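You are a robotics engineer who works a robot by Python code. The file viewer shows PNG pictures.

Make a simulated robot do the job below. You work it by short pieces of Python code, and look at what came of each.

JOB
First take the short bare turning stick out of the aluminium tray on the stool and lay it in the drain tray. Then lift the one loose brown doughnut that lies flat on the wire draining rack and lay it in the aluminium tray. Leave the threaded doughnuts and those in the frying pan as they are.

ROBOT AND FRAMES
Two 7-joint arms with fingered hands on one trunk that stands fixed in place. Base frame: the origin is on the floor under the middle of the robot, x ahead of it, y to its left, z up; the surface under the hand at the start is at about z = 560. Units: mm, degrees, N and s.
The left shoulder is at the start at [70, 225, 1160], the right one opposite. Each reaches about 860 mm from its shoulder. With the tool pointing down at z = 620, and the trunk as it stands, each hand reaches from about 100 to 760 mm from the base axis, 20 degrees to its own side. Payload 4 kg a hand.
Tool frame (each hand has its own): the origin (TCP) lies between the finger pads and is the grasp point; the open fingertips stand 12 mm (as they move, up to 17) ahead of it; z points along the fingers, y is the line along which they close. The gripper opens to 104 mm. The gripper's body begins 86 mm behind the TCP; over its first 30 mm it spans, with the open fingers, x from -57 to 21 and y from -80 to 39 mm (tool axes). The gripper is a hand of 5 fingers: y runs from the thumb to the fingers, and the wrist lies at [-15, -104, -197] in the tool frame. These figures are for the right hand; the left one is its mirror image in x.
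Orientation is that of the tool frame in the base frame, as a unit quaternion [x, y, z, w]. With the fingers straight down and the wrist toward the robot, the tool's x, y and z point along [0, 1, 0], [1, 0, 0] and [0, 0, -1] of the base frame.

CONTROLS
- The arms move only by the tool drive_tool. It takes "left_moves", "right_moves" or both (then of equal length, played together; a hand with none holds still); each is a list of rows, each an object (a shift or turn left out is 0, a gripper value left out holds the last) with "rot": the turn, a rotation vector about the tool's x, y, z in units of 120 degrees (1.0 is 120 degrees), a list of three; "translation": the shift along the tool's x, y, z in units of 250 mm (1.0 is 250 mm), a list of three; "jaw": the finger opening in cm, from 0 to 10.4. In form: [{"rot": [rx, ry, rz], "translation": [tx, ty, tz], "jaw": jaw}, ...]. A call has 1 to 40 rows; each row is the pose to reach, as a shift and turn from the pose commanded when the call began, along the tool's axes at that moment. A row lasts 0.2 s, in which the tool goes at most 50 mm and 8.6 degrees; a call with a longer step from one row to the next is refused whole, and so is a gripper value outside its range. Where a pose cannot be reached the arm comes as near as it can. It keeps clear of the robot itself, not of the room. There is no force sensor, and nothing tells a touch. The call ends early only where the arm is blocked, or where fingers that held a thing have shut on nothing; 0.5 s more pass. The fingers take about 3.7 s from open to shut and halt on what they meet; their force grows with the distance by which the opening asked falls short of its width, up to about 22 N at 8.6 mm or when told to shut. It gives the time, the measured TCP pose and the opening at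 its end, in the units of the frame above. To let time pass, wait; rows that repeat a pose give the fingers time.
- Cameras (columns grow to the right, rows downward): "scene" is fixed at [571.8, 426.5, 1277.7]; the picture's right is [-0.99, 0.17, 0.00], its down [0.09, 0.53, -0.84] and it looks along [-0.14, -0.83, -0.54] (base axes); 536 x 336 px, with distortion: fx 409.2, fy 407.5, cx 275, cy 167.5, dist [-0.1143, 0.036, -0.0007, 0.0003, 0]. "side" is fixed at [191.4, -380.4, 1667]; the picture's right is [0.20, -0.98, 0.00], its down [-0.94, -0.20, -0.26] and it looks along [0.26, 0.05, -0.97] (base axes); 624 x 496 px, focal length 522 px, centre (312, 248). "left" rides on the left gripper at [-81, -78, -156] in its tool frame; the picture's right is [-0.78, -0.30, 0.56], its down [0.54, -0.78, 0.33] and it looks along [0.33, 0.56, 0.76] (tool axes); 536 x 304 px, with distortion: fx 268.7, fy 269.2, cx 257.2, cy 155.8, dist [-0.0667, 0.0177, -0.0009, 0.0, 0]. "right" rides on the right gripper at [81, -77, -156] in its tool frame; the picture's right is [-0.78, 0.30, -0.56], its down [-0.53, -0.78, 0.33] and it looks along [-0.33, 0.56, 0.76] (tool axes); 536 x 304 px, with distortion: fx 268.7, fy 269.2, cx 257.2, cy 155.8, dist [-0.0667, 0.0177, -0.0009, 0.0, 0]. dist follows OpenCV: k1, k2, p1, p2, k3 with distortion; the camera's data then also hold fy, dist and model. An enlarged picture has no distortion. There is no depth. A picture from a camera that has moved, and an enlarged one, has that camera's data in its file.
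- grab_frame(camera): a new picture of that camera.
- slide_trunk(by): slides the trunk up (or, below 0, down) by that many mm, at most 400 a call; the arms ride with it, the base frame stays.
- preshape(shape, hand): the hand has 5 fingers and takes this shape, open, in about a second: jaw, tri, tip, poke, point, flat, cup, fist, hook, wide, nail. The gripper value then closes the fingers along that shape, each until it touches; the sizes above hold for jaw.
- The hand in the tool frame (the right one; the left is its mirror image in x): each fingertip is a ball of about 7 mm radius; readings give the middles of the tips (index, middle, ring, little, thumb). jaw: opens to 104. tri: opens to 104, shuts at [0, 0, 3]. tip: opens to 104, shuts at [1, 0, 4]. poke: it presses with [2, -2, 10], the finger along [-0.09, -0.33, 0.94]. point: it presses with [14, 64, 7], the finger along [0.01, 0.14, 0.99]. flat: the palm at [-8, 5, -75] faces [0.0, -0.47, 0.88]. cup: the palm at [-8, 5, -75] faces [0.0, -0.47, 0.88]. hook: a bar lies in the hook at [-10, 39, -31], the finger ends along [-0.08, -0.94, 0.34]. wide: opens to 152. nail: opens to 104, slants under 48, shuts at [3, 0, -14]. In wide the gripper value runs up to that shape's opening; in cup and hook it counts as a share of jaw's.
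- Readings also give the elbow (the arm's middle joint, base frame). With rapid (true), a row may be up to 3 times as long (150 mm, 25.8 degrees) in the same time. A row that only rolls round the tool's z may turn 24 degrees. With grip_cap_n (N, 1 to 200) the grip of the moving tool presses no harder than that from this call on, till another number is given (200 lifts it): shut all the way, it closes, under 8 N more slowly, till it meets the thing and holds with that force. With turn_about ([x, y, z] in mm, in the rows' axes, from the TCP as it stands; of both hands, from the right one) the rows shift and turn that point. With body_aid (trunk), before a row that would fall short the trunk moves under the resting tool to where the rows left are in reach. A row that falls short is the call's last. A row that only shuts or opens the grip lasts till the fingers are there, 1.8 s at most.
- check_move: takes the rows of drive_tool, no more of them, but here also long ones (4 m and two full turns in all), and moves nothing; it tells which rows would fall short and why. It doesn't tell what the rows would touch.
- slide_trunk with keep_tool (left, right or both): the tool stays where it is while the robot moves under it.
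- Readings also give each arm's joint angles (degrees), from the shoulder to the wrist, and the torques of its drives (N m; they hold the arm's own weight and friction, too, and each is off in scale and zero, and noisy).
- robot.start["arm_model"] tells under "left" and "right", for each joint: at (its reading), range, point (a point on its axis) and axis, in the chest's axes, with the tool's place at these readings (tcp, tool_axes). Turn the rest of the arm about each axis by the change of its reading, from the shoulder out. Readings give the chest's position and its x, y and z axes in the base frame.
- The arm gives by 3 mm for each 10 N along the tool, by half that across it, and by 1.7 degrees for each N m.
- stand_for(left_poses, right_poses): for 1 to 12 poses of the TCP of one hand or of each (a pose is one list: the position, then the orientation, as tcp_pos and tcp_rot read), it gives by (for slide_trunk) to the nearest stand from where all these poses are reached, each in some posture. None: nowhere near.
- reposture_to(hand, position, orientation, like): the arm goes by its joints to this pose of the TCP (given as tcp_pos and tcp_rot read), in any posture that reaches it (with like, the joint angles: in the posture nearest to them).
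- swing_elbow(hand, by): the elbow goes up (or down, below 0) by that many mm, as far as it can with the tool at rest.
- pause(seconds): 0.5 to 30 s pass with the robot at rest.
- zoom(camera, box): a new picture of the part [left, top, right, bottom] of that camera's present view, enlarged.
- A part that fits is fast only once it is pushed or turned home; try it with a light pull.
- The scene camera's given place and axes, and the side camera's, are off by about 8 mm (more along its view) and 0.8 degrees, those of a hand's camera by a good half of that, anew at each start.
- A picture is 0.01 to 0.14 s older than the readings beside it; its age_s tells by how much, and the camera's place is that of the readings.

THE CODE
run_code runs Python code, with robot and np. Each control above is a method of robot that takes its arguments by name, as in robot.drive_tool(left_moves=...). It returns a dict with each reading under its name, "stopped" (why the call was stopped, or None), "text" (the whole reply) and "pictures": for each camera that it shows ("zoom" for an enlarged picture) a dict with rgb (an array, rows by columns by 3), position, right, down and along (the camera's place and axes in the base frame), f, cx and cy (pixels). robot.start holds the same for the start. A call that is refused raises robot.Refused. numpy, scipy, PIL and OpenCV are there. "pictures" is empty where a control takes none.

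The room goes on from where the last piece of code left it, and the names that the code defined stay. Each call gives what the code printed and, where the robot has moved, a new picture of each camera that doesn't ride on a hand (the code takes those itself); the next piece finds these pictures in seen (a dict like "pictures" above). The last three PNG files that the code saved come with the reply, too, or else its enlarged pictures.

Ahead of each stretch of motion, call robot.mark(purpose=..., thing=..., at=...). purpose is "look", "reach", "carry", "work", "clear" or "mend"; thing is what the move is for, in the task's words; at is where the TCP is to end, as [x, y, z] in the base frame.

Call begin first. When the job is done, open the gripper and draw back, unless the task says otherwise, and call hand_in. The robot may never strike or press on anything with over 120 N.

Request:
begin()

```text
The code runs in /workdir/runs/start0.
clock: 0.0
left_tcp_pos: [434.4, -80.4, 887.3]
left_tcp_rot: [0.707, 0.707, 0.0, 0.0]
left_width: 103.6
left_shape: jaw
left_fingertips: [[-6.5, 58.0, 2.5], [10.6, 58.5, 3.7], [28.6, 60.9, 0.6], [42.6, 57.4, -19.0], [0.0, -58.0, 2.0]]
left_joint angles: [29.9, -9.1, -53.9, 110.9, -12.1, -113.6, 48.7]
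left_joint torques: [10.03, -6.38, 2.8, 4.9, -0.6, 0.54, 0.21]
left_elbow: [243.3, 155.2, 884.6]
right_tcp_pos: [361.8, -492.8, 886.6]
right_tcp_rot: [0.707, 0.707, 0.0, 0.0]
right_width: 103.7
right_shape: jaw
right_fingertips: [[5.9, 58.6, 3.0], [-10.9, 58.6, 4.0], [-28.6, 59.9, 0.3], [-43.3, 57.0, -19.2], [-0.4, -59.0, 2.1]]
right_joint angles: [-39.8, 51.9, 49.2, 121.8, 65.9, -69.5, 1.1]
right_joint torques: [1.69, 8.12, 5.35, 2.89, -0.01, 0.52, -0.02]
right_elbow: [-42.5, -494.1, 1002.7]
trunk travel left (down, up): [-655.0, 285.0]
chest position: [-0.4, -1.0, 1158.8]
chest axes: [[1.0, -0.0002, -0.0001], [0.0002, 1.0, 0.0002], [0.0001, -0.0002, 1.0]]
at 0 s; pictures: scene, side
```

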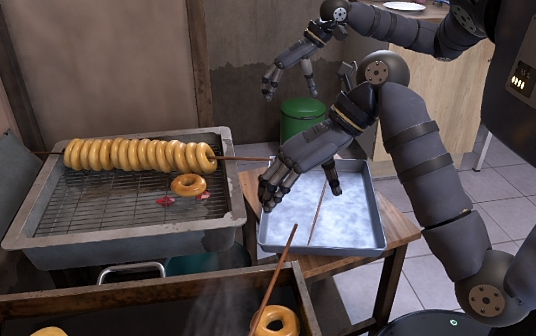

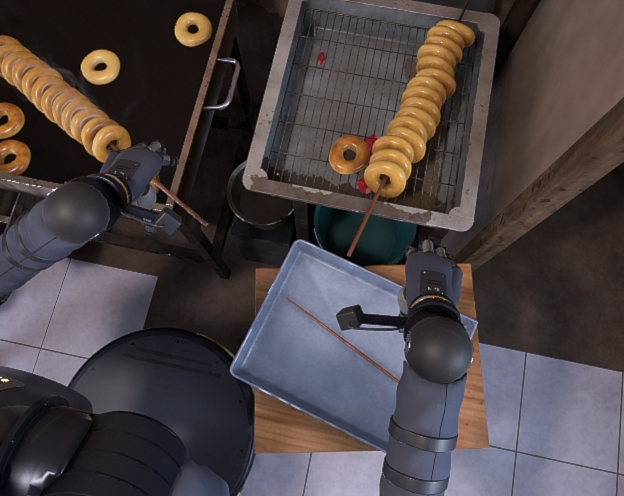

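```python
import json
print(robot.start.keys())
for k,v in robot.start['pictures'].items():
    print(k,{a:(b if a!='rgb' else b.shape) for a,b in v.items()})
print(robot.start['arm_model'])
from PIL import Image
def save(p,name,s=1):
    im=Image.fromarray(np.asarray(p['rgb']).astype('uint8'))
    if s!=1: im=im.resize((int(im.width*s),int(im.height*s)),Image.LANCZOS)
    im.save(name)
z1=robot.zoom(camera='side',box=[220,220,500,470])
z2=robot.zoom(camera='side',box=[230,0,510,250])
z3=robot.zoom(camera='scene',box=[230,130,430,290])
print(z1['text'])
print({a:(b if a!='rgb' else b.shape) for a,b in z1['pictures']['zoom'].items()})
```

```text
dict_keys(['stopped', 'text', 'clock', 'left_tcp_pos', 'left_tcp_rot', 'left_width', 'left_shape', 'left_fingertips', 'left_joint angles', 'left_joint torques', 'left_elbow', 'right_tcp_pos', 'right_tcp_rot', 'right_width', 'right_shape', 'right_fingertips', 'right_joint angles', 'right_joint torques', 'right_elbow', 'trunk travel left (down, up)', 'chest position', 'chest axes', 'pictures', 'arm_model'])
scene {'position': array([ 571.8,  426.5, 1277.7]), 'right': array([-0.9851,  0.1719,  0.    ]), 'down': array([ 0.093 ,  0.5329, -0.841 ]), 'along': array([-0.1446, -0.8285, -0.541 ]), 'f': 409.2, 'cx': 275.0, 'cy': 167.5, 'fy': 407.5, 'dist': array([-0.1143,  0.036 , -0.0007,  0.0003,  0.    ]), 'model': 'radial', 'age_s': 0.035, 'rgb': (336, 536, 3)}
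right {'position': array([ 282.8, -410.9, 1041.8]), 'right': array([ 0.2953, -0.7773,  0.5554]), 'down': array([-0.778 , -0.5332, -0.3324]), 'along': array([ 0.5546, -0.334 , -0.7622]), 'f': 268.7, 'cx': 257.2, 'cy': 155.8, 'fy': 269.2, 'dist': array([-0.0667,  0.0177, -0.0009,  0.    ,  0.    ]), 'model': 'radial', 'age_s': 0.045, 'rgb': (304, 536, 3)}
left {'position': array([ 355.5, -161.4, 1041.8]), 'right': array([-0.2969, -0.7767, -0.5555]), 'down': array([-0.7766,  0.5349, -0.3329]), 'along': array([ 0.5557,  0.3326, -0.762 ]), 'f': 268.7, 'cx': 257.2, 'cy': 155.8, 'fy': 269.2, 'dist': array([-0.0667,  0.0177, -0.0009,  0.    ,  0.    ]), 'model': 'radial', 'age_s': 0.018, 'rgb': (304, 536, 3)}
side {'position': array([ 191.4, -380.4, 1667. ]), 'right': array([ 0.2048, -0.9788,  0.    ]), 'down': array([-0.9449, -0.1977, -0.261 ]), 'along': array([ 0.2555,  0.0535, -0.9653]), 'f': 521.7, 'cx': 312.0, 'cy': 248.0, 'age_s': 0.043, 'rgb': (496, 624, 3)}
{'left': {'at': [29.91, -9.11, -53.87, 110.88, -12.1, -113.55, 48.7], 'range': [[-66.0, 170.0], [-23.0, 147.0], [-147.0, 147.0], [2.0, 144.0], [-164.0, 164.0], [-115.0, 115.0], [-172.0, 172.0]], 'point': [[69.9, 155.3, 0.0], [69.9, 225.3, 0.0], [118.6, 209.6, -84.7], [241.3, 157.0, -274.3], [277.8, 80.1, -219.6], [328.9, -65.1, -75.5], [362.0, -65.1, -119.5]], 'axis': [[0.0, -1.0, 0.0002], [0.8667, 0.0001, 0.4988], [-0.4925, 0.1585, 0.8558], [-0.7466, -0.5822, -0.3218], [-0.2424, 0.6886, -0.6834], [-0.6001, -0.6599, -0.4521], [-0.6019, 0.0003, 0.7986]], 'slides': [False, False, False, False, False, False, False], 'tcp': [433.3, -80.2, -272.8], 'tool_axes': [[0.0003, 1.0, -0.0002], [1.0, -0.0003, 0.0001], [0.0001, -0.0002, -1.0]]}, 'right': {'at': [-39.75, 51.92, 49.22, 121.8, 65.86, -69.53, 1.1], 'range': [[-66.0, 170.0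], [-23.0, 147.0], [-147.0, 147.0], [2.0, 144.0], [-164.0, 164.0], [-115.0, 115.0], [-172.0, 172.0]], 'point': [[69.9, -154.7, 0.1], [69.9, -224.7, 0.1], [30.8, -302.7, -46.8], [-42.6, -493.9, -155.5], [55.1, -510.4, -134.9], [257.2, -506.6, -74.9], [290.3, -506.6, -118.8]], 'axis': [[0.0, -1.0, 0.0002], [-0.7689, 0.0001, 0.6394], [-0.3943, -0.7873, -0.474], [-0.2535, -0.4026, 0.8796], [0.9585, 0.018, 0.2845], [0.0153, -0.9998, 0.0118], [0.6019, -0.0002, -0.7986]], 'slides': [False, False, False, False, False, False, False], 'tcp': [361.6, -491.7, -272.1], 'tool_axes': [[0.0, 1.0, -0.0003], [1.0, 0.0, 0.0001], [0.0001, -0.0003, -1.0]]}}
1.98 times; it has an f, cx and cy of its own
{'position': array([ 191.4, -380.4, 1667. ]), 'right': array([ 0.2048, -0.9788,  0.    ]), 'down': array([-0.9449, -0.1977, -0.261 ]), 'along': array([ 0.2555,  0.0535, -0.9653]), 'f': 1035.1, 'cx': 216.8, 'cy': 55.6, 'age_s': 0.043, 'rgb': (496, 624, 3)}
at 0 s; pictures: 002_zoom.png, 003_zoom.png, 004_zoom.png
```

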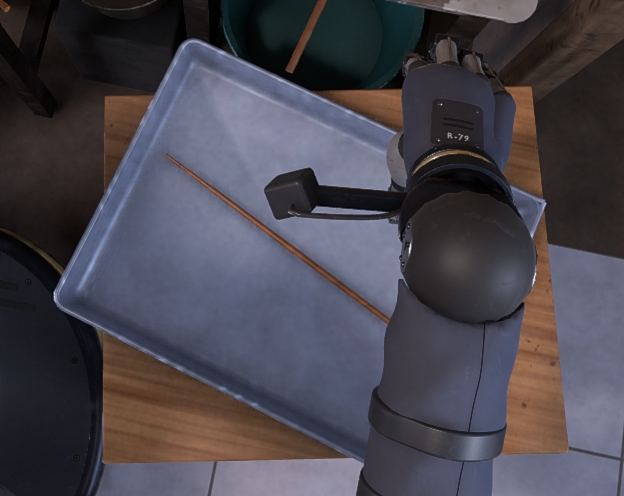

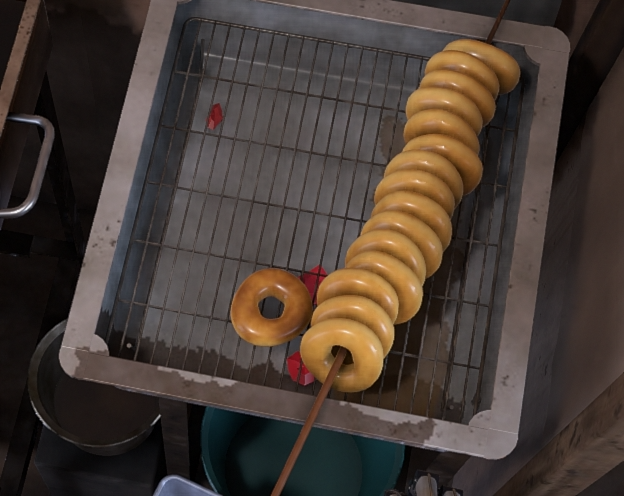

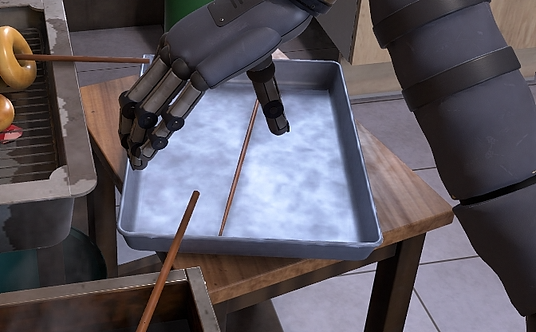

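```python
R0=robot.grab_frame(camera='right')['pictures']['right']
L0=robot.grab_frame(camera='left')['pictures']['left']
S0=robot.grab_frame(camera='scene')['pictures']['scene']
D0=robot.grab_frame(camera='side')['pictures']['side']
save(R0,'r0.png',2);save(L0,'l0.png',2);save(S0,'s0.png',2)
```

```text
at 0 s; pictures: r0.png, l0.png, s0.png
```

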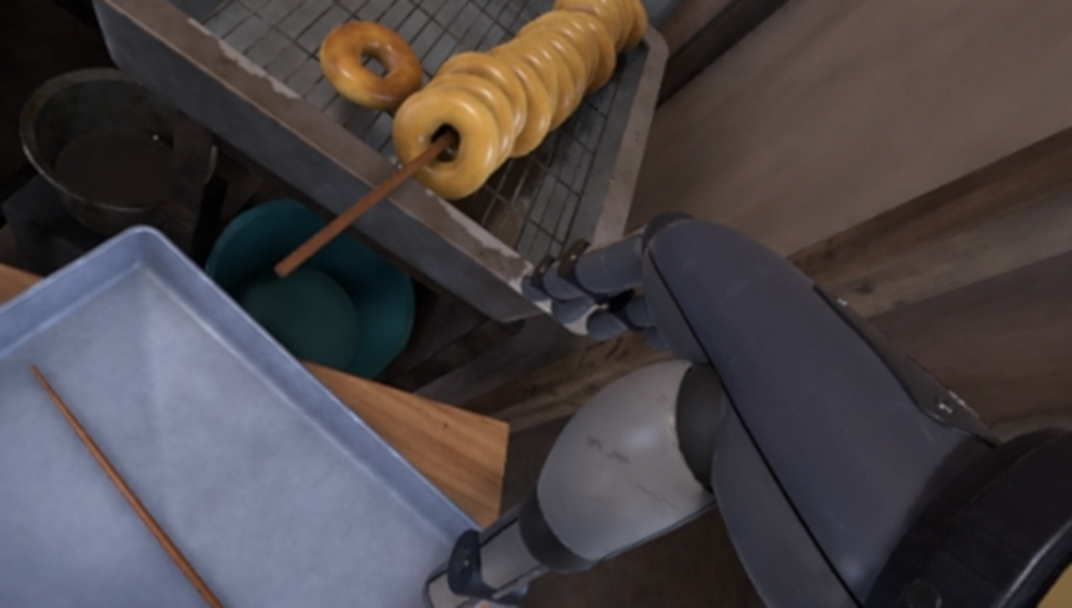

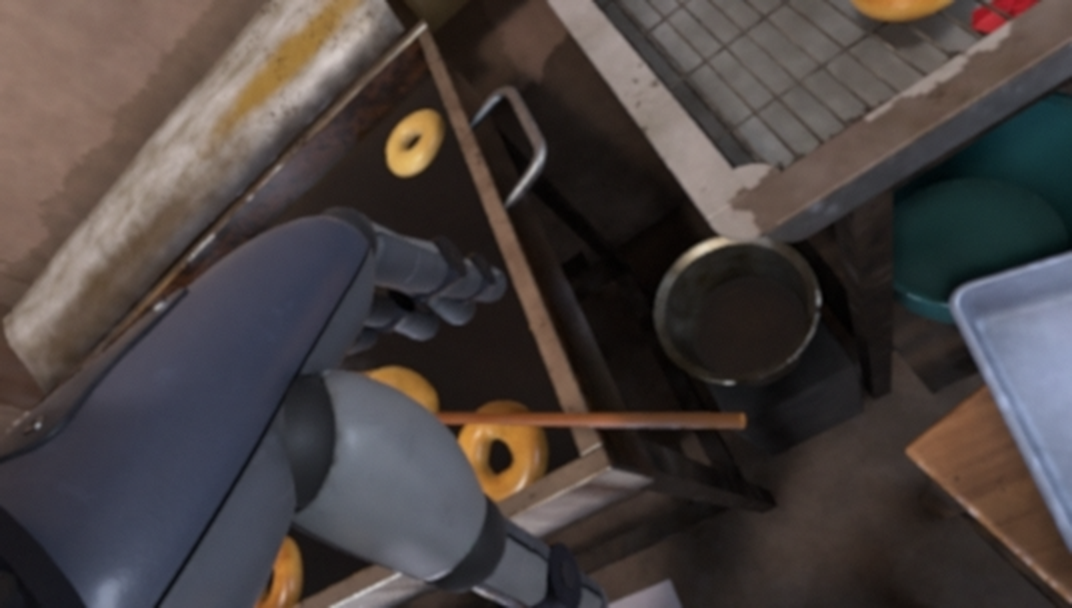

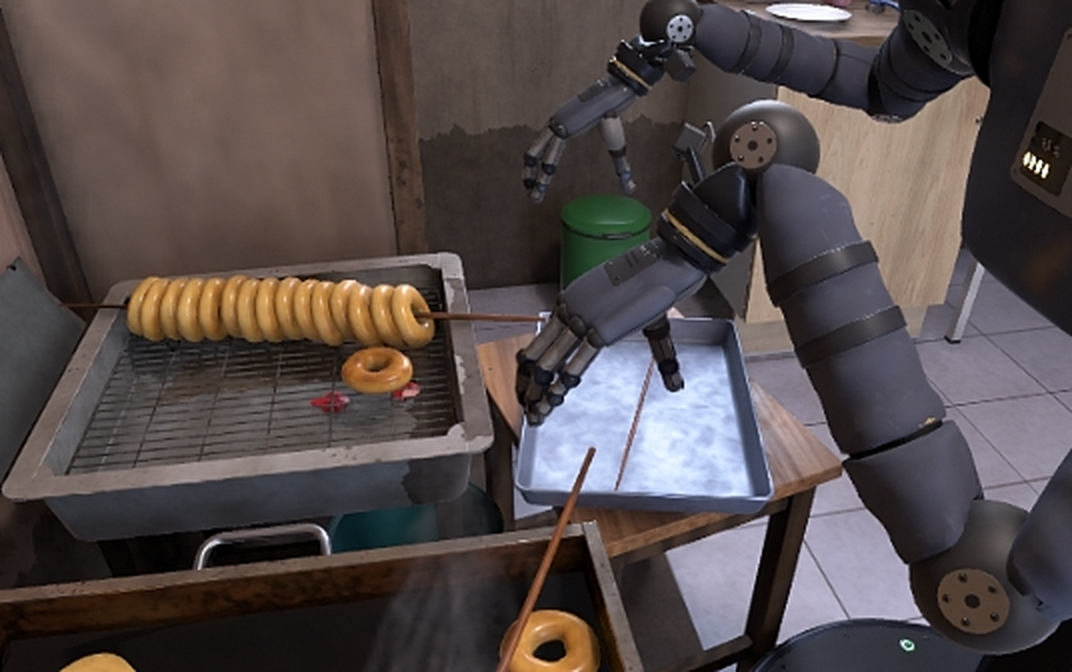

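```python
import cv2
from scipy.spatial.transform import Rotation as Rot
def ray(p,u,v):
    fy=p.get('fy',p['f'])
    if 'dist' in p and p['dist'] is not None:
        K=np.array([[p['f'],0,p['cx']],[0,fy,p['cy']],[0,0,1]])
        x,y=cv2.undistortPoints(np.array([[[u,v]]],float),K,np.array(p['dist'],float))[0,0]
    else:
        x,y=(u-p['cx'])/p['f'],(v-p['cy'])/fy
    d=np.array(p['along'])+x*np.array(p['right'])+y*np.array(p['down'])
    return np.array(p['position'],float),d/np.linalg.norm(d)
def proj(p,X):
    d=np.array(X,float)-p['position']
    x,y,z=d@p['right'],d@p['down'],d@p['along']
    x/=z;y/=z
    if 'dist' in p:
        k1,k2,p1,p2,k3=p['dist'];r2=x*x+y*y
        s=1+k1*r2+k2*r2*r2+k3*r2**3
        x,y=x*s+2*p1*x*y+p2*(r2+2*x*x),y*s+p1*(r2+2*y*y)+2*p2*x*y
    return np.array([p['cx']+p['f']*x,p['cy']+p.get('fy',p['f'])*y])
def tri(*obs):
    A=np.zeros((3,3));b=np.zeros(3);rs=[]
    for p,u,v in obs:
        o,d=ray(p,u,v);M=np.eye(3)-np.outer(d,d);A+=M;b+=M@o;rs.append((o,M))
    X=np.linalg.solve(A,b)
    return X.round(1),[round(float(np.linalg.norm(M@(X-o))),1) for o,M in rs]
def onz(p,u,v,z):
    o,d=ray(p,u,v);return (o+d*(z-o[2])/d[2]).round(1)
def Z(cam,box,name=None,s=2):
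    p=robot.zoom(camera=cam,box=box)['pictures']['zoom']
    if name: save(p,name,s)
    return p
za=Z('scene',[250,150,400,265],'a.png')
zb=Z('right',[0,100,270,304],'b.png')
zc=Z('side',[220,230,420,400],'c.png')
```

```text
at 0 s; pictures: a.png, b.png, c.png
```

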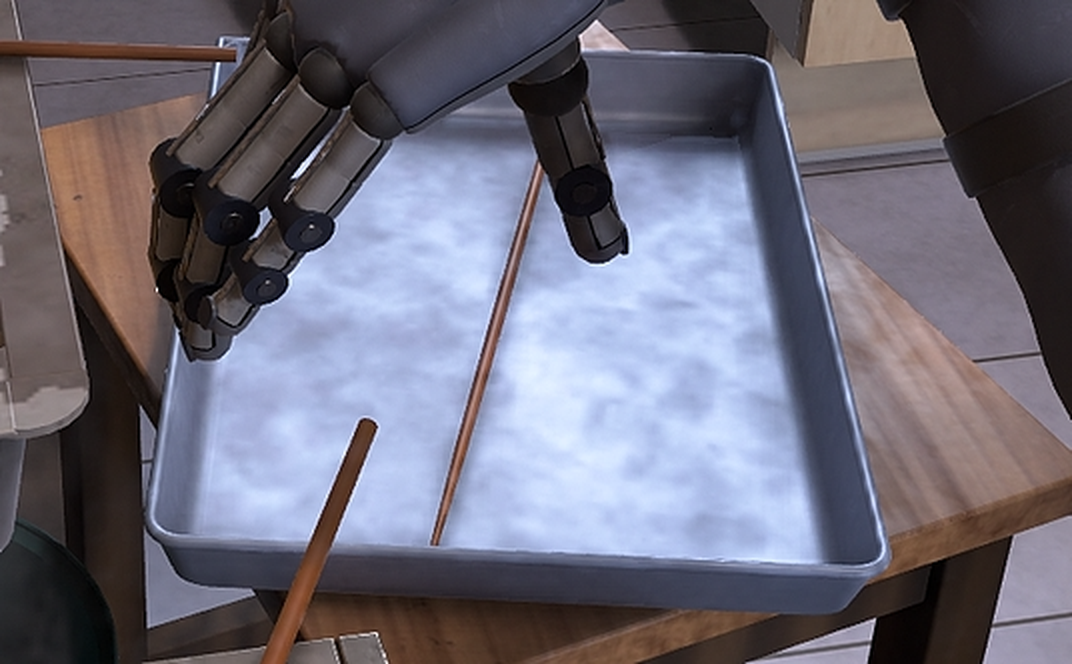

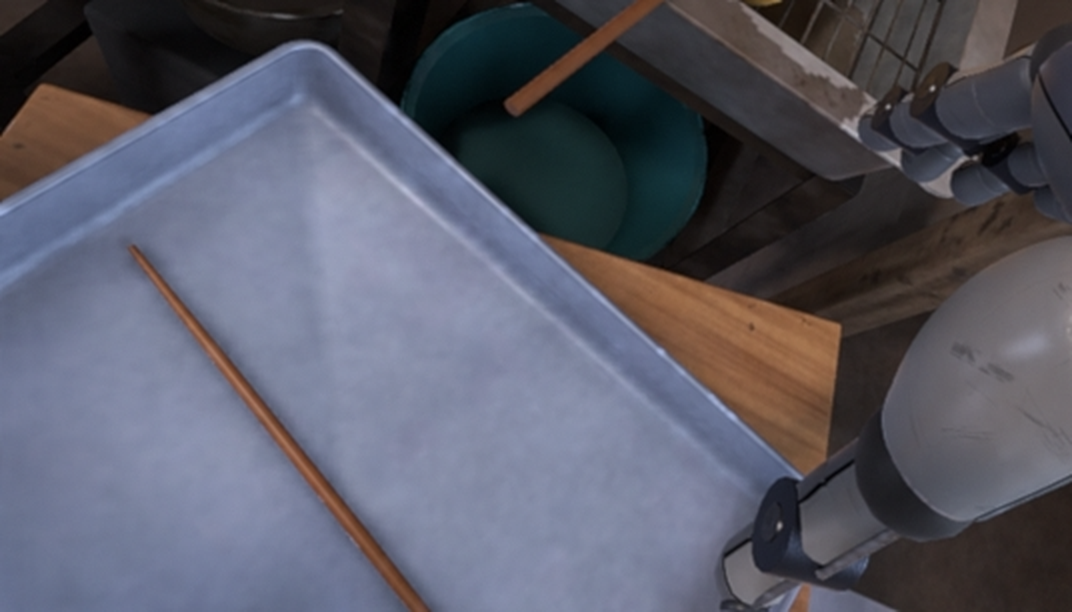

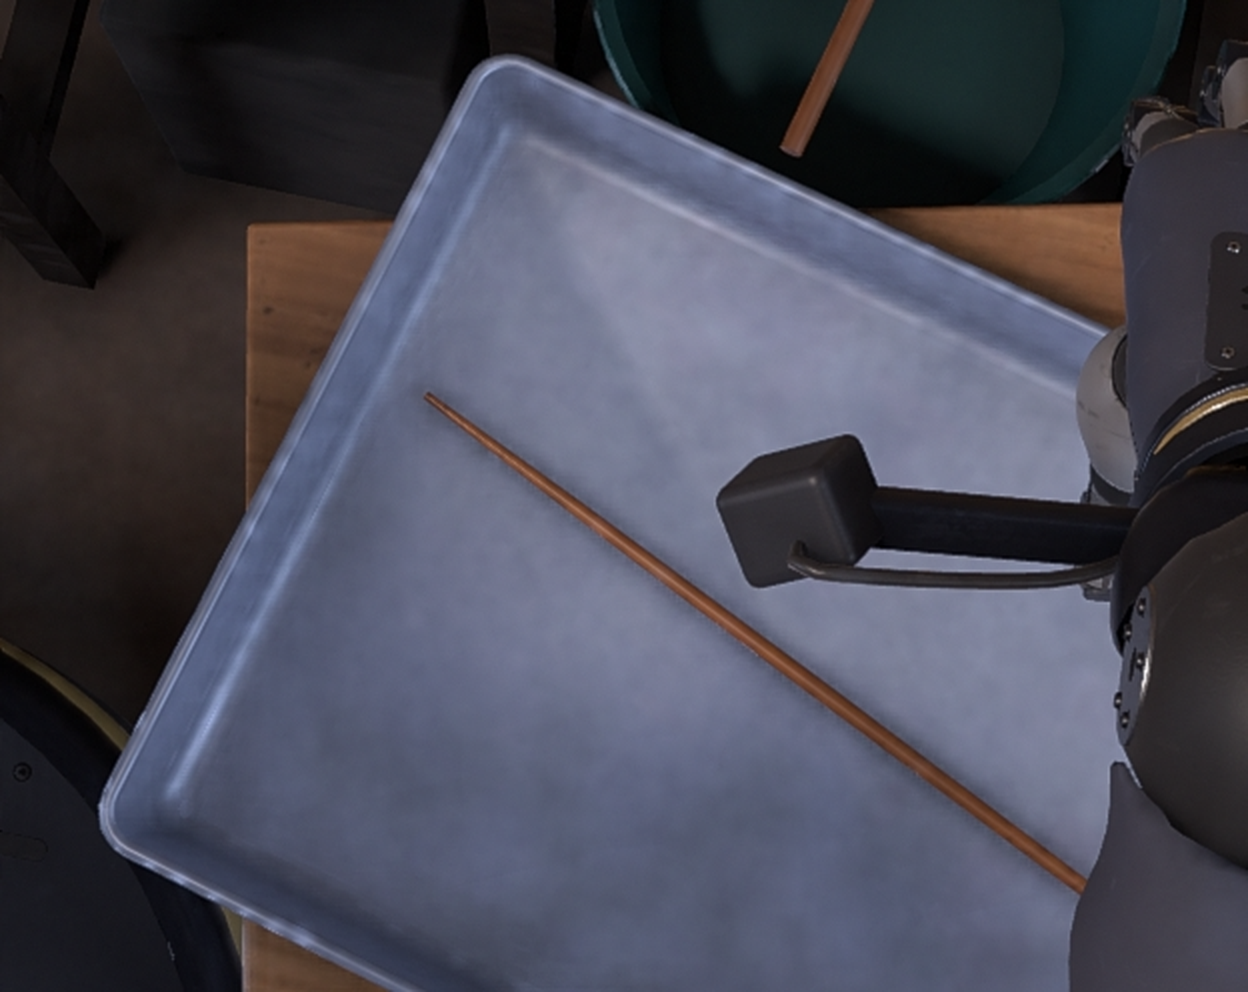

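```python
zd=Z('scene',[0,115,260,275],'a.png')
ze=Z('right',[100,0,340,140],'b.png')
zf=Z('side',[230,0,510,265],'c.png')
h=lambda p,u,v:(p,(u-0.5)/2,(v-0.5)/2)
print('stick tip',tri(h(zb,131,246),h(zc,426,395)))
print('skewer end',tri(h(zb,511,108),h(zc,790,152)),tri(h(zb,511,108),h(zc,790,152),h(za,237,54)))
print('tray corner',tri(h(zb,303,42),h(zc,500,58)),tri(h(zb,303,42),h(zc,500,58),h(za,152,530),h(L0,955,295)))
print('stool corner',tri(h(zb,42,85),h(zc,248,226)),tri(h(zb,42,85),h(zc,248,226),h(L0,908,451)))
print('tray corner 2',tri(h(zc,105,835),h(za,882,568)))
```

```text
stick tip (array([ 357.5, -288.4,  572.3]), [5.6, 5.6])
skewer end (array([ 439.1, -395.9,  724.4]), [1.8, 1.8]) (array([ 428.3, -397.5,  760. ]), [6.7, 2.0, 5.1])
tray corner (array([ 486.9, -283.6,  574.5]), [6.9, 6.9]) (array([ 480.5, -288.6,  595.8]), [8.6, 6.1, 7.9, 5.5])
stool corner (array([ 411. , -205.1,  545. ]), [5.7, 5.7]) (array([ 407.3, -206.3,  550.9]), [3.4, 8.1, 4.8])
tray corner 2 (array([ 190.8, -217. ,  597.6]), [2.5, 2.5])
at 0 s; pictures: a.png, b.png, c.png
```

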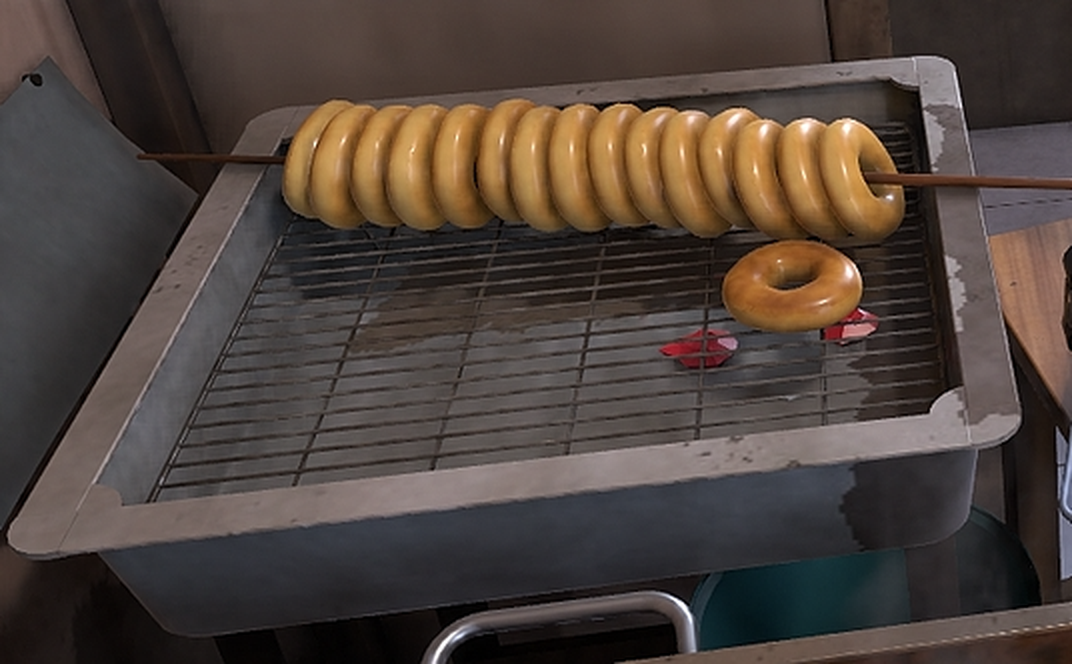

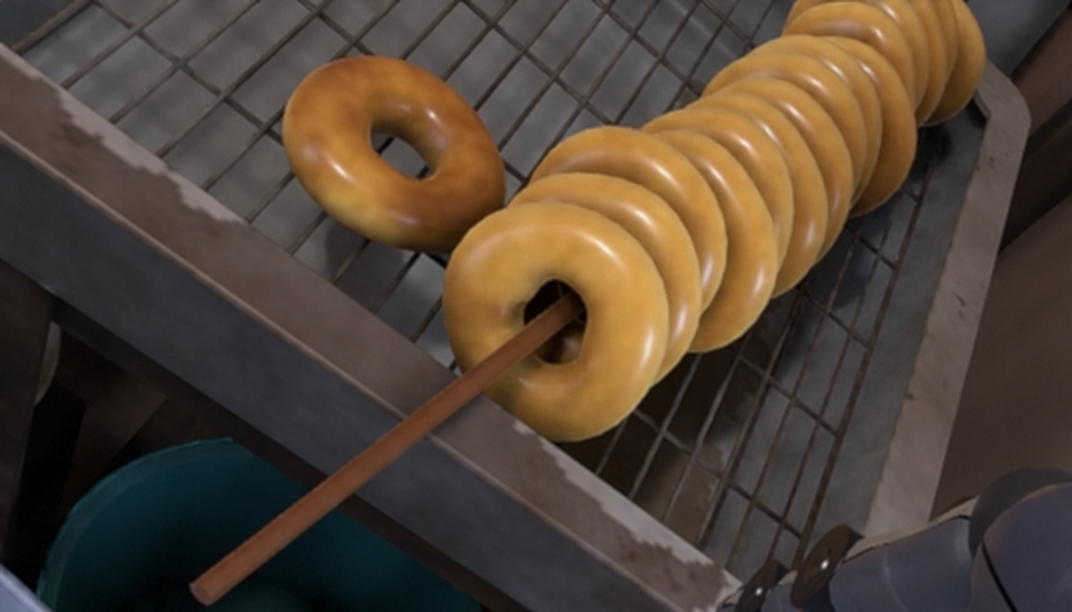

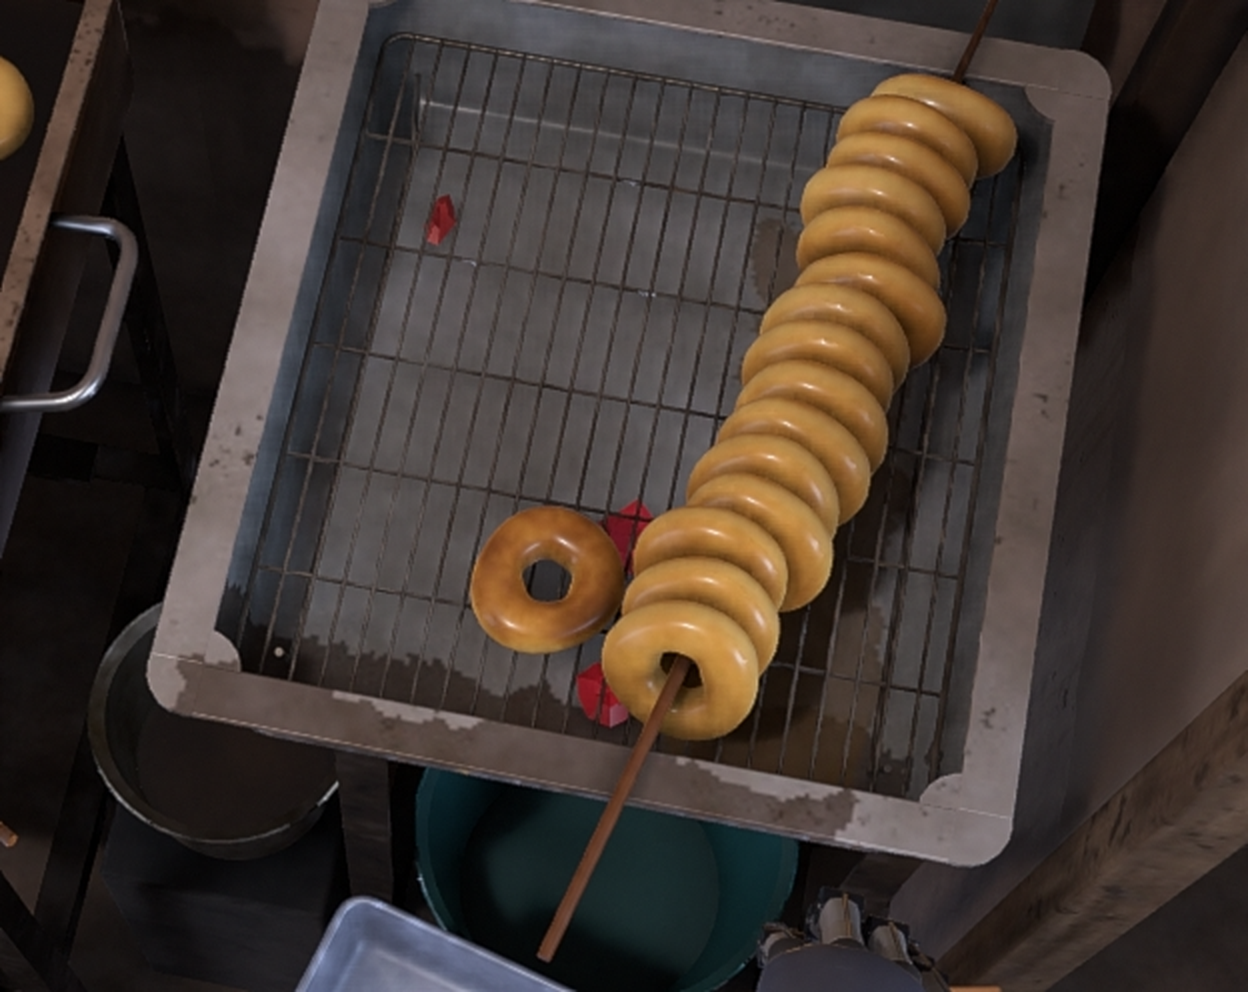

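```python
zg=Z('left',[270,0,536,160],'a.png')
zh=Z('left',[270,120,536,280],'b.png')
zi=Z('right',[0,0,240,140],'c.png')
print('donut',tri(h(zd,792,285),h(ze,394,153),h(zf,548,579)))
print('seam NL',tri(h(zd,971,445),h(zf,152,654)))
print('seam NR',tri(h(zd,915,58),h(zf,1012,817)))
print('seam FR',tri(h(zd,290,108),h(zf,1110,98)))
print('red',tri(h(zd,700,348),h(zf,635,535)))
for n,X in dict(lth=(376.4,-80.4,885.3),lidx=(492.4,-86.9,884.8),rth=(302.8,-493.2,884.5),ridx=(420.4,-486.9,883.6)).items():
    print(n,proj(za,X)*2,proj(S0,X)*2,proj(zc,X)*2)
print(proj(zc,R0['position'])*2)
```

```text
donut (array([ 634.8, -361.4,  732.7]), [5.0, 7.9, 3.4])
seam NL (array([ 545.8, -176. ,  759.2]), [0.8, 0.8])
seam NR (array([ 548.9, -608.8,  755.6]), [0.2, 0.2])
seam FR (array([ 973.1, -609.8,  754. ]), [0.1, 0.1])
red (array([ 703. , -402.7,  670. ]), [1.6, 1.6])
lth [616.32736094 246.05891287] [680.10933446 386.27685169] [-374.57275838   -7.01291025]
lidx [211.65199366 276.14433943] [537.3630803  397.01216603] [-232.96349613 -391.65449114]
rth [ 491.33414488 -320.8987747 ] [635.91828516 187.36069417] [1098.86844391  579.68479969]
ridx [ 229.04874489 -295.02440149] [543.53399421 196.22214411] [1146.15041281  139.39545906]
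[813.91102403 508.38629857]
at 0 s; pictures: a.png, b.png, c.png
```

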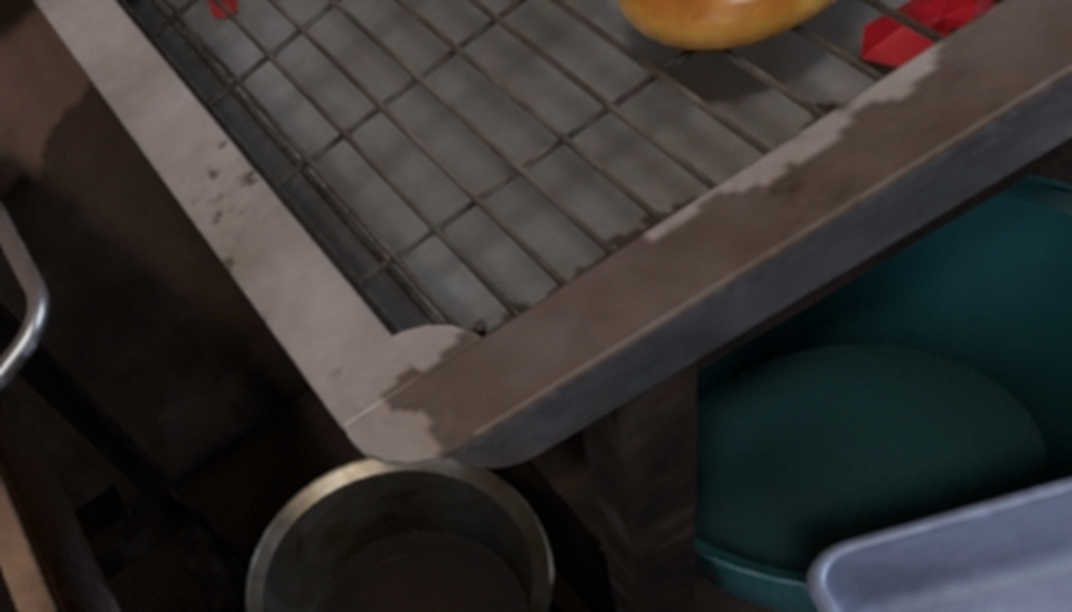

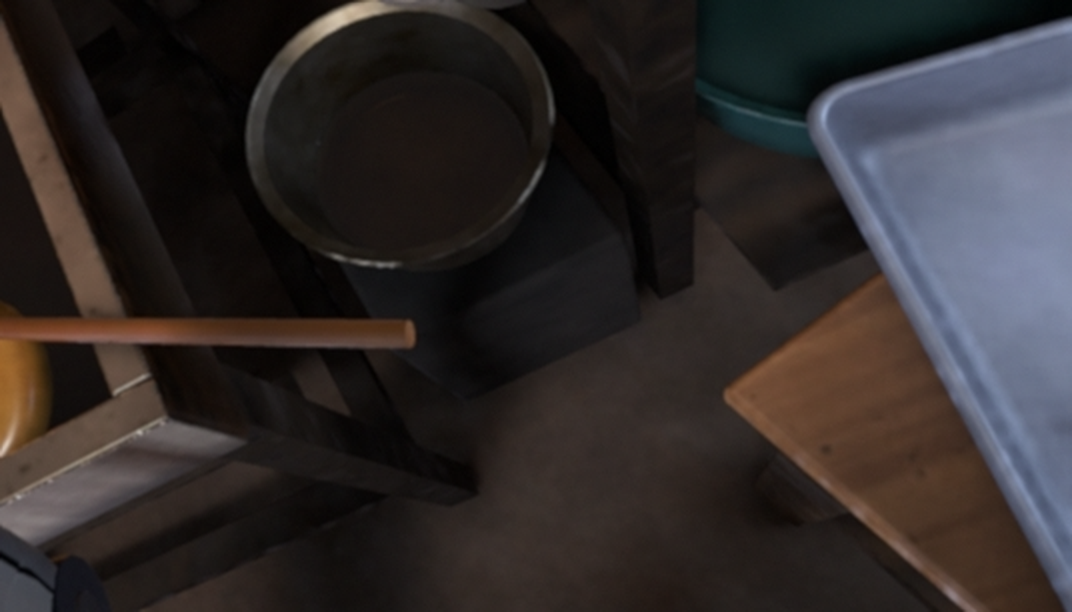

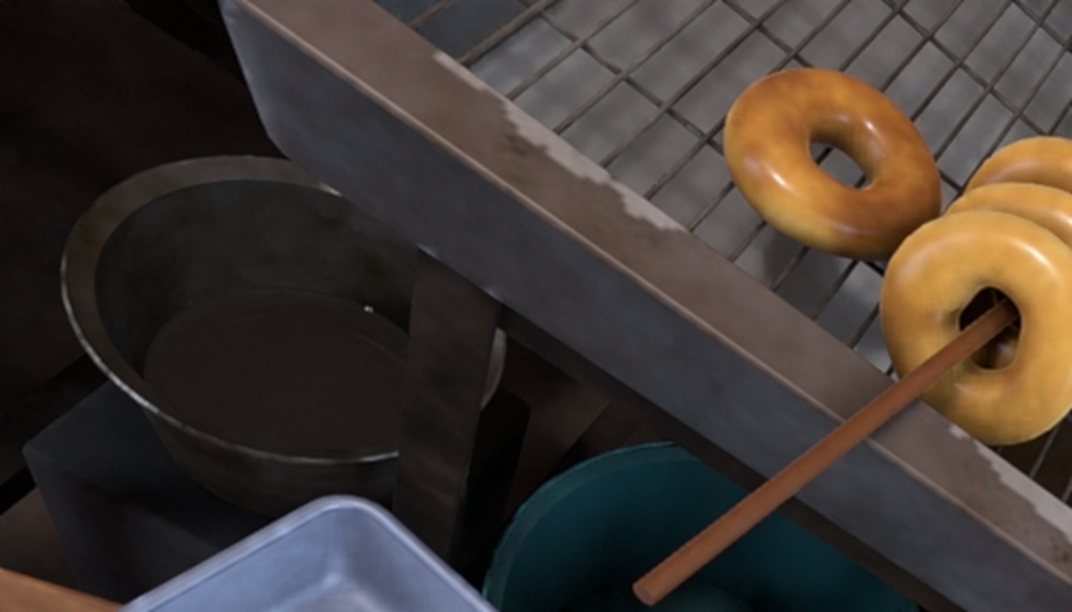

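```python
from scipy.optimize import least_squares
z1p=z1['pictures']['zoom']
for p in (za,zd,S0): p['cam']='scene'
for p in (zc,zf,D0,z1p): p['cam']='side'
for p in (zb,ze,zi,R0): p['cam']='right'
for p in (zg,zh,L0): p['cam']='left'
F={
'stoolC':[h(zh,726,395),h(zb,42,85),h(zc,248,226)],
'knot1':[h(zh,826,449),h(zb,20,147),h(zc,267,311)],
'stoolC2':[h(zb,841,323),h(za,42,130),(z1p,532,87)],
'knot2':[h(zb,751,327),h(za,77,197)],
'trayC':[h(zb,303,44),h(zc,497,60),h(za,154,530),h(zh,818,104)],
'fryend':[h(zh,410,334),h(za,368,423),h(zf,12,840)],
'seamNL':[h(zg,346,427),h(zd,971,445),h(zf,152,654)],
'notchA':[h(zg,393,336),h(zf,214,630),h(zd,929,413)],
'notchB':[h(zg,484,337),h(zf,240,672),h(zd,962,387)],
'patch':[h(zg,648,237),h(zi,436,57),h(zf,333,695),h(zd,958,330)],
'donut':[h(zd,792,285),h(ze,394,153),h(zf,548,579)],
'skend':[h(zb,511,108),h(zc,790,152)],
'tip':[h(zb,131,246),h(zc,426,395)],
'trayC2':[h(zc,107,835),h(za,882,568)],
'seamNR':[h(zd,915,58),h(zf,1012,817)],
'seamFR':[h(zd,290,108),h(zf,1110,98)],
'trayC3':[h(za,221,40),(z1p,545,202)],
}
known=[(h(za,600,240),np.array([376.4,-80.4,885.3]),3.0),(h(S0,630,187),np.array([302.8,-493.2,884.5]),4.0)]
cams=['scene','side','right','left']
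def corr(p,c):
    q=dict(p);M=np.array([p['right'],p['down'],p['along']]).T
    q['position']=np.array(p['position'])+M@c[:3]
    M2=M@Rot.from_rotvec(np.radians(c[3:])).as_matrix()
    q['right'],q['down'],q['along']=M2.T
    return q
def BA(F,known):
    names=list(F)
    x0=np.concatenate([np.zeros(24)]+[tri(*F[n])[0] for n in names])
    f0=dict(scene=409,side=522,right=269,left=269)
    def res(x):
        C={c:x[6*i:6*i+6] for i,c in enumerate(cams)};r=[]
        for c in cams:
            s=1 if c in('scene','side') else 0.55
            r+=list(C[c]/(s*np.array([5,5,8,.5,.5,.5])))
        for j,n in enumerate(names):
            X=x[24+3*j:27+3*j]
            for p,u,v in F[n]:
                r+=list((proj(corr(p,C[p['cam']]),X)-[u,v])*f0[p['cam']]/p['f']/0.4)
        for (p,u,v),X,s in known:
            d=np.linalg.norm(X-p['position'])
            r+=list((proj(corr(p,C[p['cam']]),X)-[u,v])*d/p['f']/s)
        return np.array(r)
    s=least_squares(res,x0,loss='soft_l1',f_scale=2)
    cov=np.linalg.inv(s.jac.T@s.jac);sd=np.sqrt(np.diag(cov))
    C={c:s.x[6*i:6*i+6] for i,c in enumerate(cams)}
    P={n:s.x[24+3*j:27+3*j] for j,n in enumerate(names)}
    for c in cams: print(c,C[c].round(2))
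    for j,n in enumerate(names):
        print(n,P[n].round(1),sd[24+3*j:27+3*j].round(1),[ (round(float(np.linalg.norm(proj(corr(p,C[p['cam']]),P[n])-[u,v])*f0[p['cam']]/p['f']),1)) for p,u,v in F[n]])
    return C,P
C,P=BA(F,known)
cc=lambda p:corr(p,C[p['cam']])
```

```text
scene [ 3.48  1.77 -4.23 -0.01  0.28 -0.48]
side [ 1.33  2.03  1.27 -0.23 -0.27  0.22]
right [ 1.21 -2.15 -1.53  0.08  0.09  0.41]
left [ 1.45 -1.04  8.59  0.03  0.11 -0.13]
stoolC [ 408.1 -204.5  552.5] [2.3 2.5 4.7] [0.6, 0.4, 0.1]
knot1 [ 378.1 -219.4  555. ] [2.3 2.4 4.6] [0.1, 0.0, 0.2]
stoolC2 [ 510.4 -661.3  560.2] [3.1 4.6 5.6] [0.3, 6.5, 0.4]
knot2 [ 476.9 -598.3  552.1] [2.9 4.3 5.5] [0.1, 0.1]
trayC [ 477.4 -285.2  597.6] [2.4 2.5 4. ] [1.3, 0.6, 0.3, 0.5]
fryend [ 425.4 -135.2  777.3] [2.  2.1 2.7] [0.2, 0.1, 0.4]
seamNL [ 539.4 -174.4  756.5] [2.3 2.2 2.9] [0.2, 0.3, 0.2]
notchA [ 558.2 -201.6  756.8] [2.4 2.2 2.9] [0.0, 0.1, 0.2]
notchB [ 539.3 -220.3  756.6] [2.3 2.2 2.9] [0.2, 0.5, 0.2]
patch [ 537.  -268.2  756.9] [2.3 2.2 2.9] [0.1, 0.2, 0.5, 0.4]
donut [ 629.6 -359.5  734.3] [2.9 2.6 3.3] [0.0, 0.3, 0.4]
skend [ 422.2 -395.2  765.8] [2.9 2.5 5.9] [0.1, 0.2]
tip [ 357.1 -284.7  566.4] [2.4 2.9 7.6] [0.0, 0.0]
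trayC2 [ 182.7 -213.7  598.8] [2.5 2.5 4.2] [0.2, 0.2]
seamNR [ 541.7 -606.7  752.9] [2.8 3.8 3.9] [0.1, 0.1]
seamFR [ 967.8 -609.5  745.9] [5.5 4.4 4.8] [0.2, 0.2]
trayC3 [ 383.5 -681.7  593.1] [2.7 4.6 5.4] [0.2, 0.1]
at 0 s; pictures: none, as the robot has not moved
```

```python
F['stoolC2']=[h(zb,841,323),(z1p,532,87)]
C,P=BA(F,known)
def H(p,u,v): return (cc(p),(u-.5)/2,(v-.5)/2)
for z in (555,560,565,570):
    print(z,'side',onz(*H(zc,426,395),z),onz(*H(zc,1084,886),z),'right',onz(*H(zb,131,246),z),onz(*H(zb,419,609),z),'scene',onz(*H(za,435,544),z),onz(*H(za,540,165),z))
def plane(p,a,b):
    o,d1=ray(*H(p,*a));o,d2=ray(*H(p,*b));n=np.cross(d1,d2);n/=np.linalg.norm(n);return n,n@o
pl=[plane(zc,(426,395),(1084,886)),plane(zb,(131,246),(419,609)),plane(za,(435,544),(540,165))]
for y in(-285,-400,-500):
    A=np.array([[n[0],n[2]] for n,d in pl]);b=np.array([d-n[1]*y for n,d in pl])
    s=np.linalg.lstsq(A,b,rcond=None);print(y,s[0],A@s[0]-b)
print('tray floor corners',onz(*H(za,740,137),558),onz(*H(zc,520,135),558),onz(*H(zc,175,795),558),'rim',onz(*H(za,765,60),597))
# doughnut outline
for u,v in[(471,585),(626,575),(548,505),(545,653)]: print(onz(*H(zf,u,v),734))
for u,v in[(603,660),(759,670),(623,600),(633,560),(688,490),(742,370),(800,240),(840,120)]: print('thr',onz(*H(zf,u,v),760))
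zj=Z('scene',[300,160,360,200],'a.png')
zk=Z('side',[300,110,420,210],'b.png')
zl=Z('scene',[140,140,250,215],'c.png')
```

```text
scene [ 2.88  0.8  -4.59 -0.09  0.33 -0.43]
side [ 1.2   1.68  1.16 -0.25 -0.25  0.2 ]
right [ 1.26 -2.23 -1.64  0.1   0.14  0.3 ]
left [ 1.64 -0.99  8.68  0.03  0.11 -0.12]
stoolC [ 408.1 -204.6  551.2] [2.3 2.5 5. ] [0.6, 0.4, 0.1]
knot1 [ 378.1 -219.6  553.6] [2.3 2.5 4.9] [0.1, 0.0, 0.2]
stoolC2 [ 510.6 -661.2  562.4] [3.6 4.7 7.4] [0.0, 0.0]
knot2 [ 477.2 -599.   551.3] [2.9 4.5 5.8] [0.1, 0.2]
trayC [ 477.4 -285.3  596.9] [2.4 2.5 4.1] [1.2, 0.6, 0.3, 0.5]
fryend [ 425.4 -135.3  777. ] [2.  2.1 2.7] [0.2, 0.1, 0.4]
seamNL [ 539.4 -174.4  756.2] [2.3 2.2 2.9] [0.1, 0.2, 0.2]
notchA [ 558.2 -201.7  756.5] [2.4 2.2 2.9] [0.0, 0.1, 0.1]
notchB [ 539.3 -220.4  756.3] [2.3 2.2 2.9] [0.2, 0.5, 0.2]
patch [ 537.  -268.3  756.7] [2.3 2.2 2.9] [0.1, 0.2, 0.5, 0.4]
donut [ 629.6 -359.5  734.2] [2.9 2.6 3.4] [0.1, 0.3, 0.4]
skend [ 422.1 -395.4  766. ] [2.9 2.5 5.9] [0.1, 0.2]
tip [ 357.2 -284.8  564.3] [2.4 2.9 8. ] [0.0, 0.0]
trayC2 [ 182.4 -213.8  597.6] [2.5 2.5 4.2] [0.1, 0.1]
seamNR [ 541.8 -606.9  752.5] [2.9 3.8 4. ] [0.3, 0.2]
seamFR [ 967.5 -609.4  746. ] [5.6 4.4 4.9] [0.1, 0.1]
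trayC3 [ 383.5 -682.2  592. ] [2.7 4.7 5.6] [0.0, 0.0]
555 side [ 358.8 -283.9  555. ] [ 234.8 -549.2  555. ] right [ 358.7 -282.4  555. ] [ 260.9 -488.3  555. ] scene [ 349.7 -301.   555. ] [ 220.4 -582.7  555. ]
560 side [ 358.  -284.4  560. ] [ 234.6 -548.4  560. ] right [ 357.9 -283.7  560. ] [ 261.1 -487.5  560. ] scene [ 351.2 -296.   560. ] [ 222.8 -575.7  560. ]
565 side [ 357.3 -284.8  565. ] [ 234.4 -547.7  565. ] right [ 357.2 -285.   565. ] [ 261.3 -486.7  565. ] scene [ 352.7 -290.9  565. ] [ 225.3 -568.7  565. ]
570 side [ 356.5 -285.3  570. ] [ 234.2 -546.9  570. ] right [ 356.4 -286.3  570. ] [ 261.6 -485.9  570. ] scene [ 354.2 -285.9  570. ] [ 227.7 -561.7  570. ]
-285 [357.80384736 553.01366237] [ 0.63616708 -0.23966728 -0.39701142]
-400 [302.67458139 567.08308733] [ 0.48072449 -0.1811064  -0.30000469]
-500 [254.73608924 579.31736991] [ 0.34555702 -0.1301839  -0.21565102]
tray floor corners [ 102.6 -587.6  558. ] [ 461.7 -297.6  558. ] [ 200.3 -227.7  558. ] rim [  86.7 -604.7  597. ]
[ 618.7 -321.9  734. ]
[ 640.3 -399.5  734. ]
[ 671.3 -352.5  734. ]
[ 589.2 -366.4  734. ]
thr [ 580.1 -395.8  760. ]
thr [ 590.4 -472.6  760. ]
thr [ 614.  -399.9  760. ]
thr [ 636.5 -401.   760. ]
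thr [ 680.4 -421.7  760. ]
thr [ 753.6 -437.7  760. ]
thr [ 835.8 -455.5  760. ]
thr [ 913.  -465.3  760. ]
at 0 s; pictures: a.png, b.png, c.png
```

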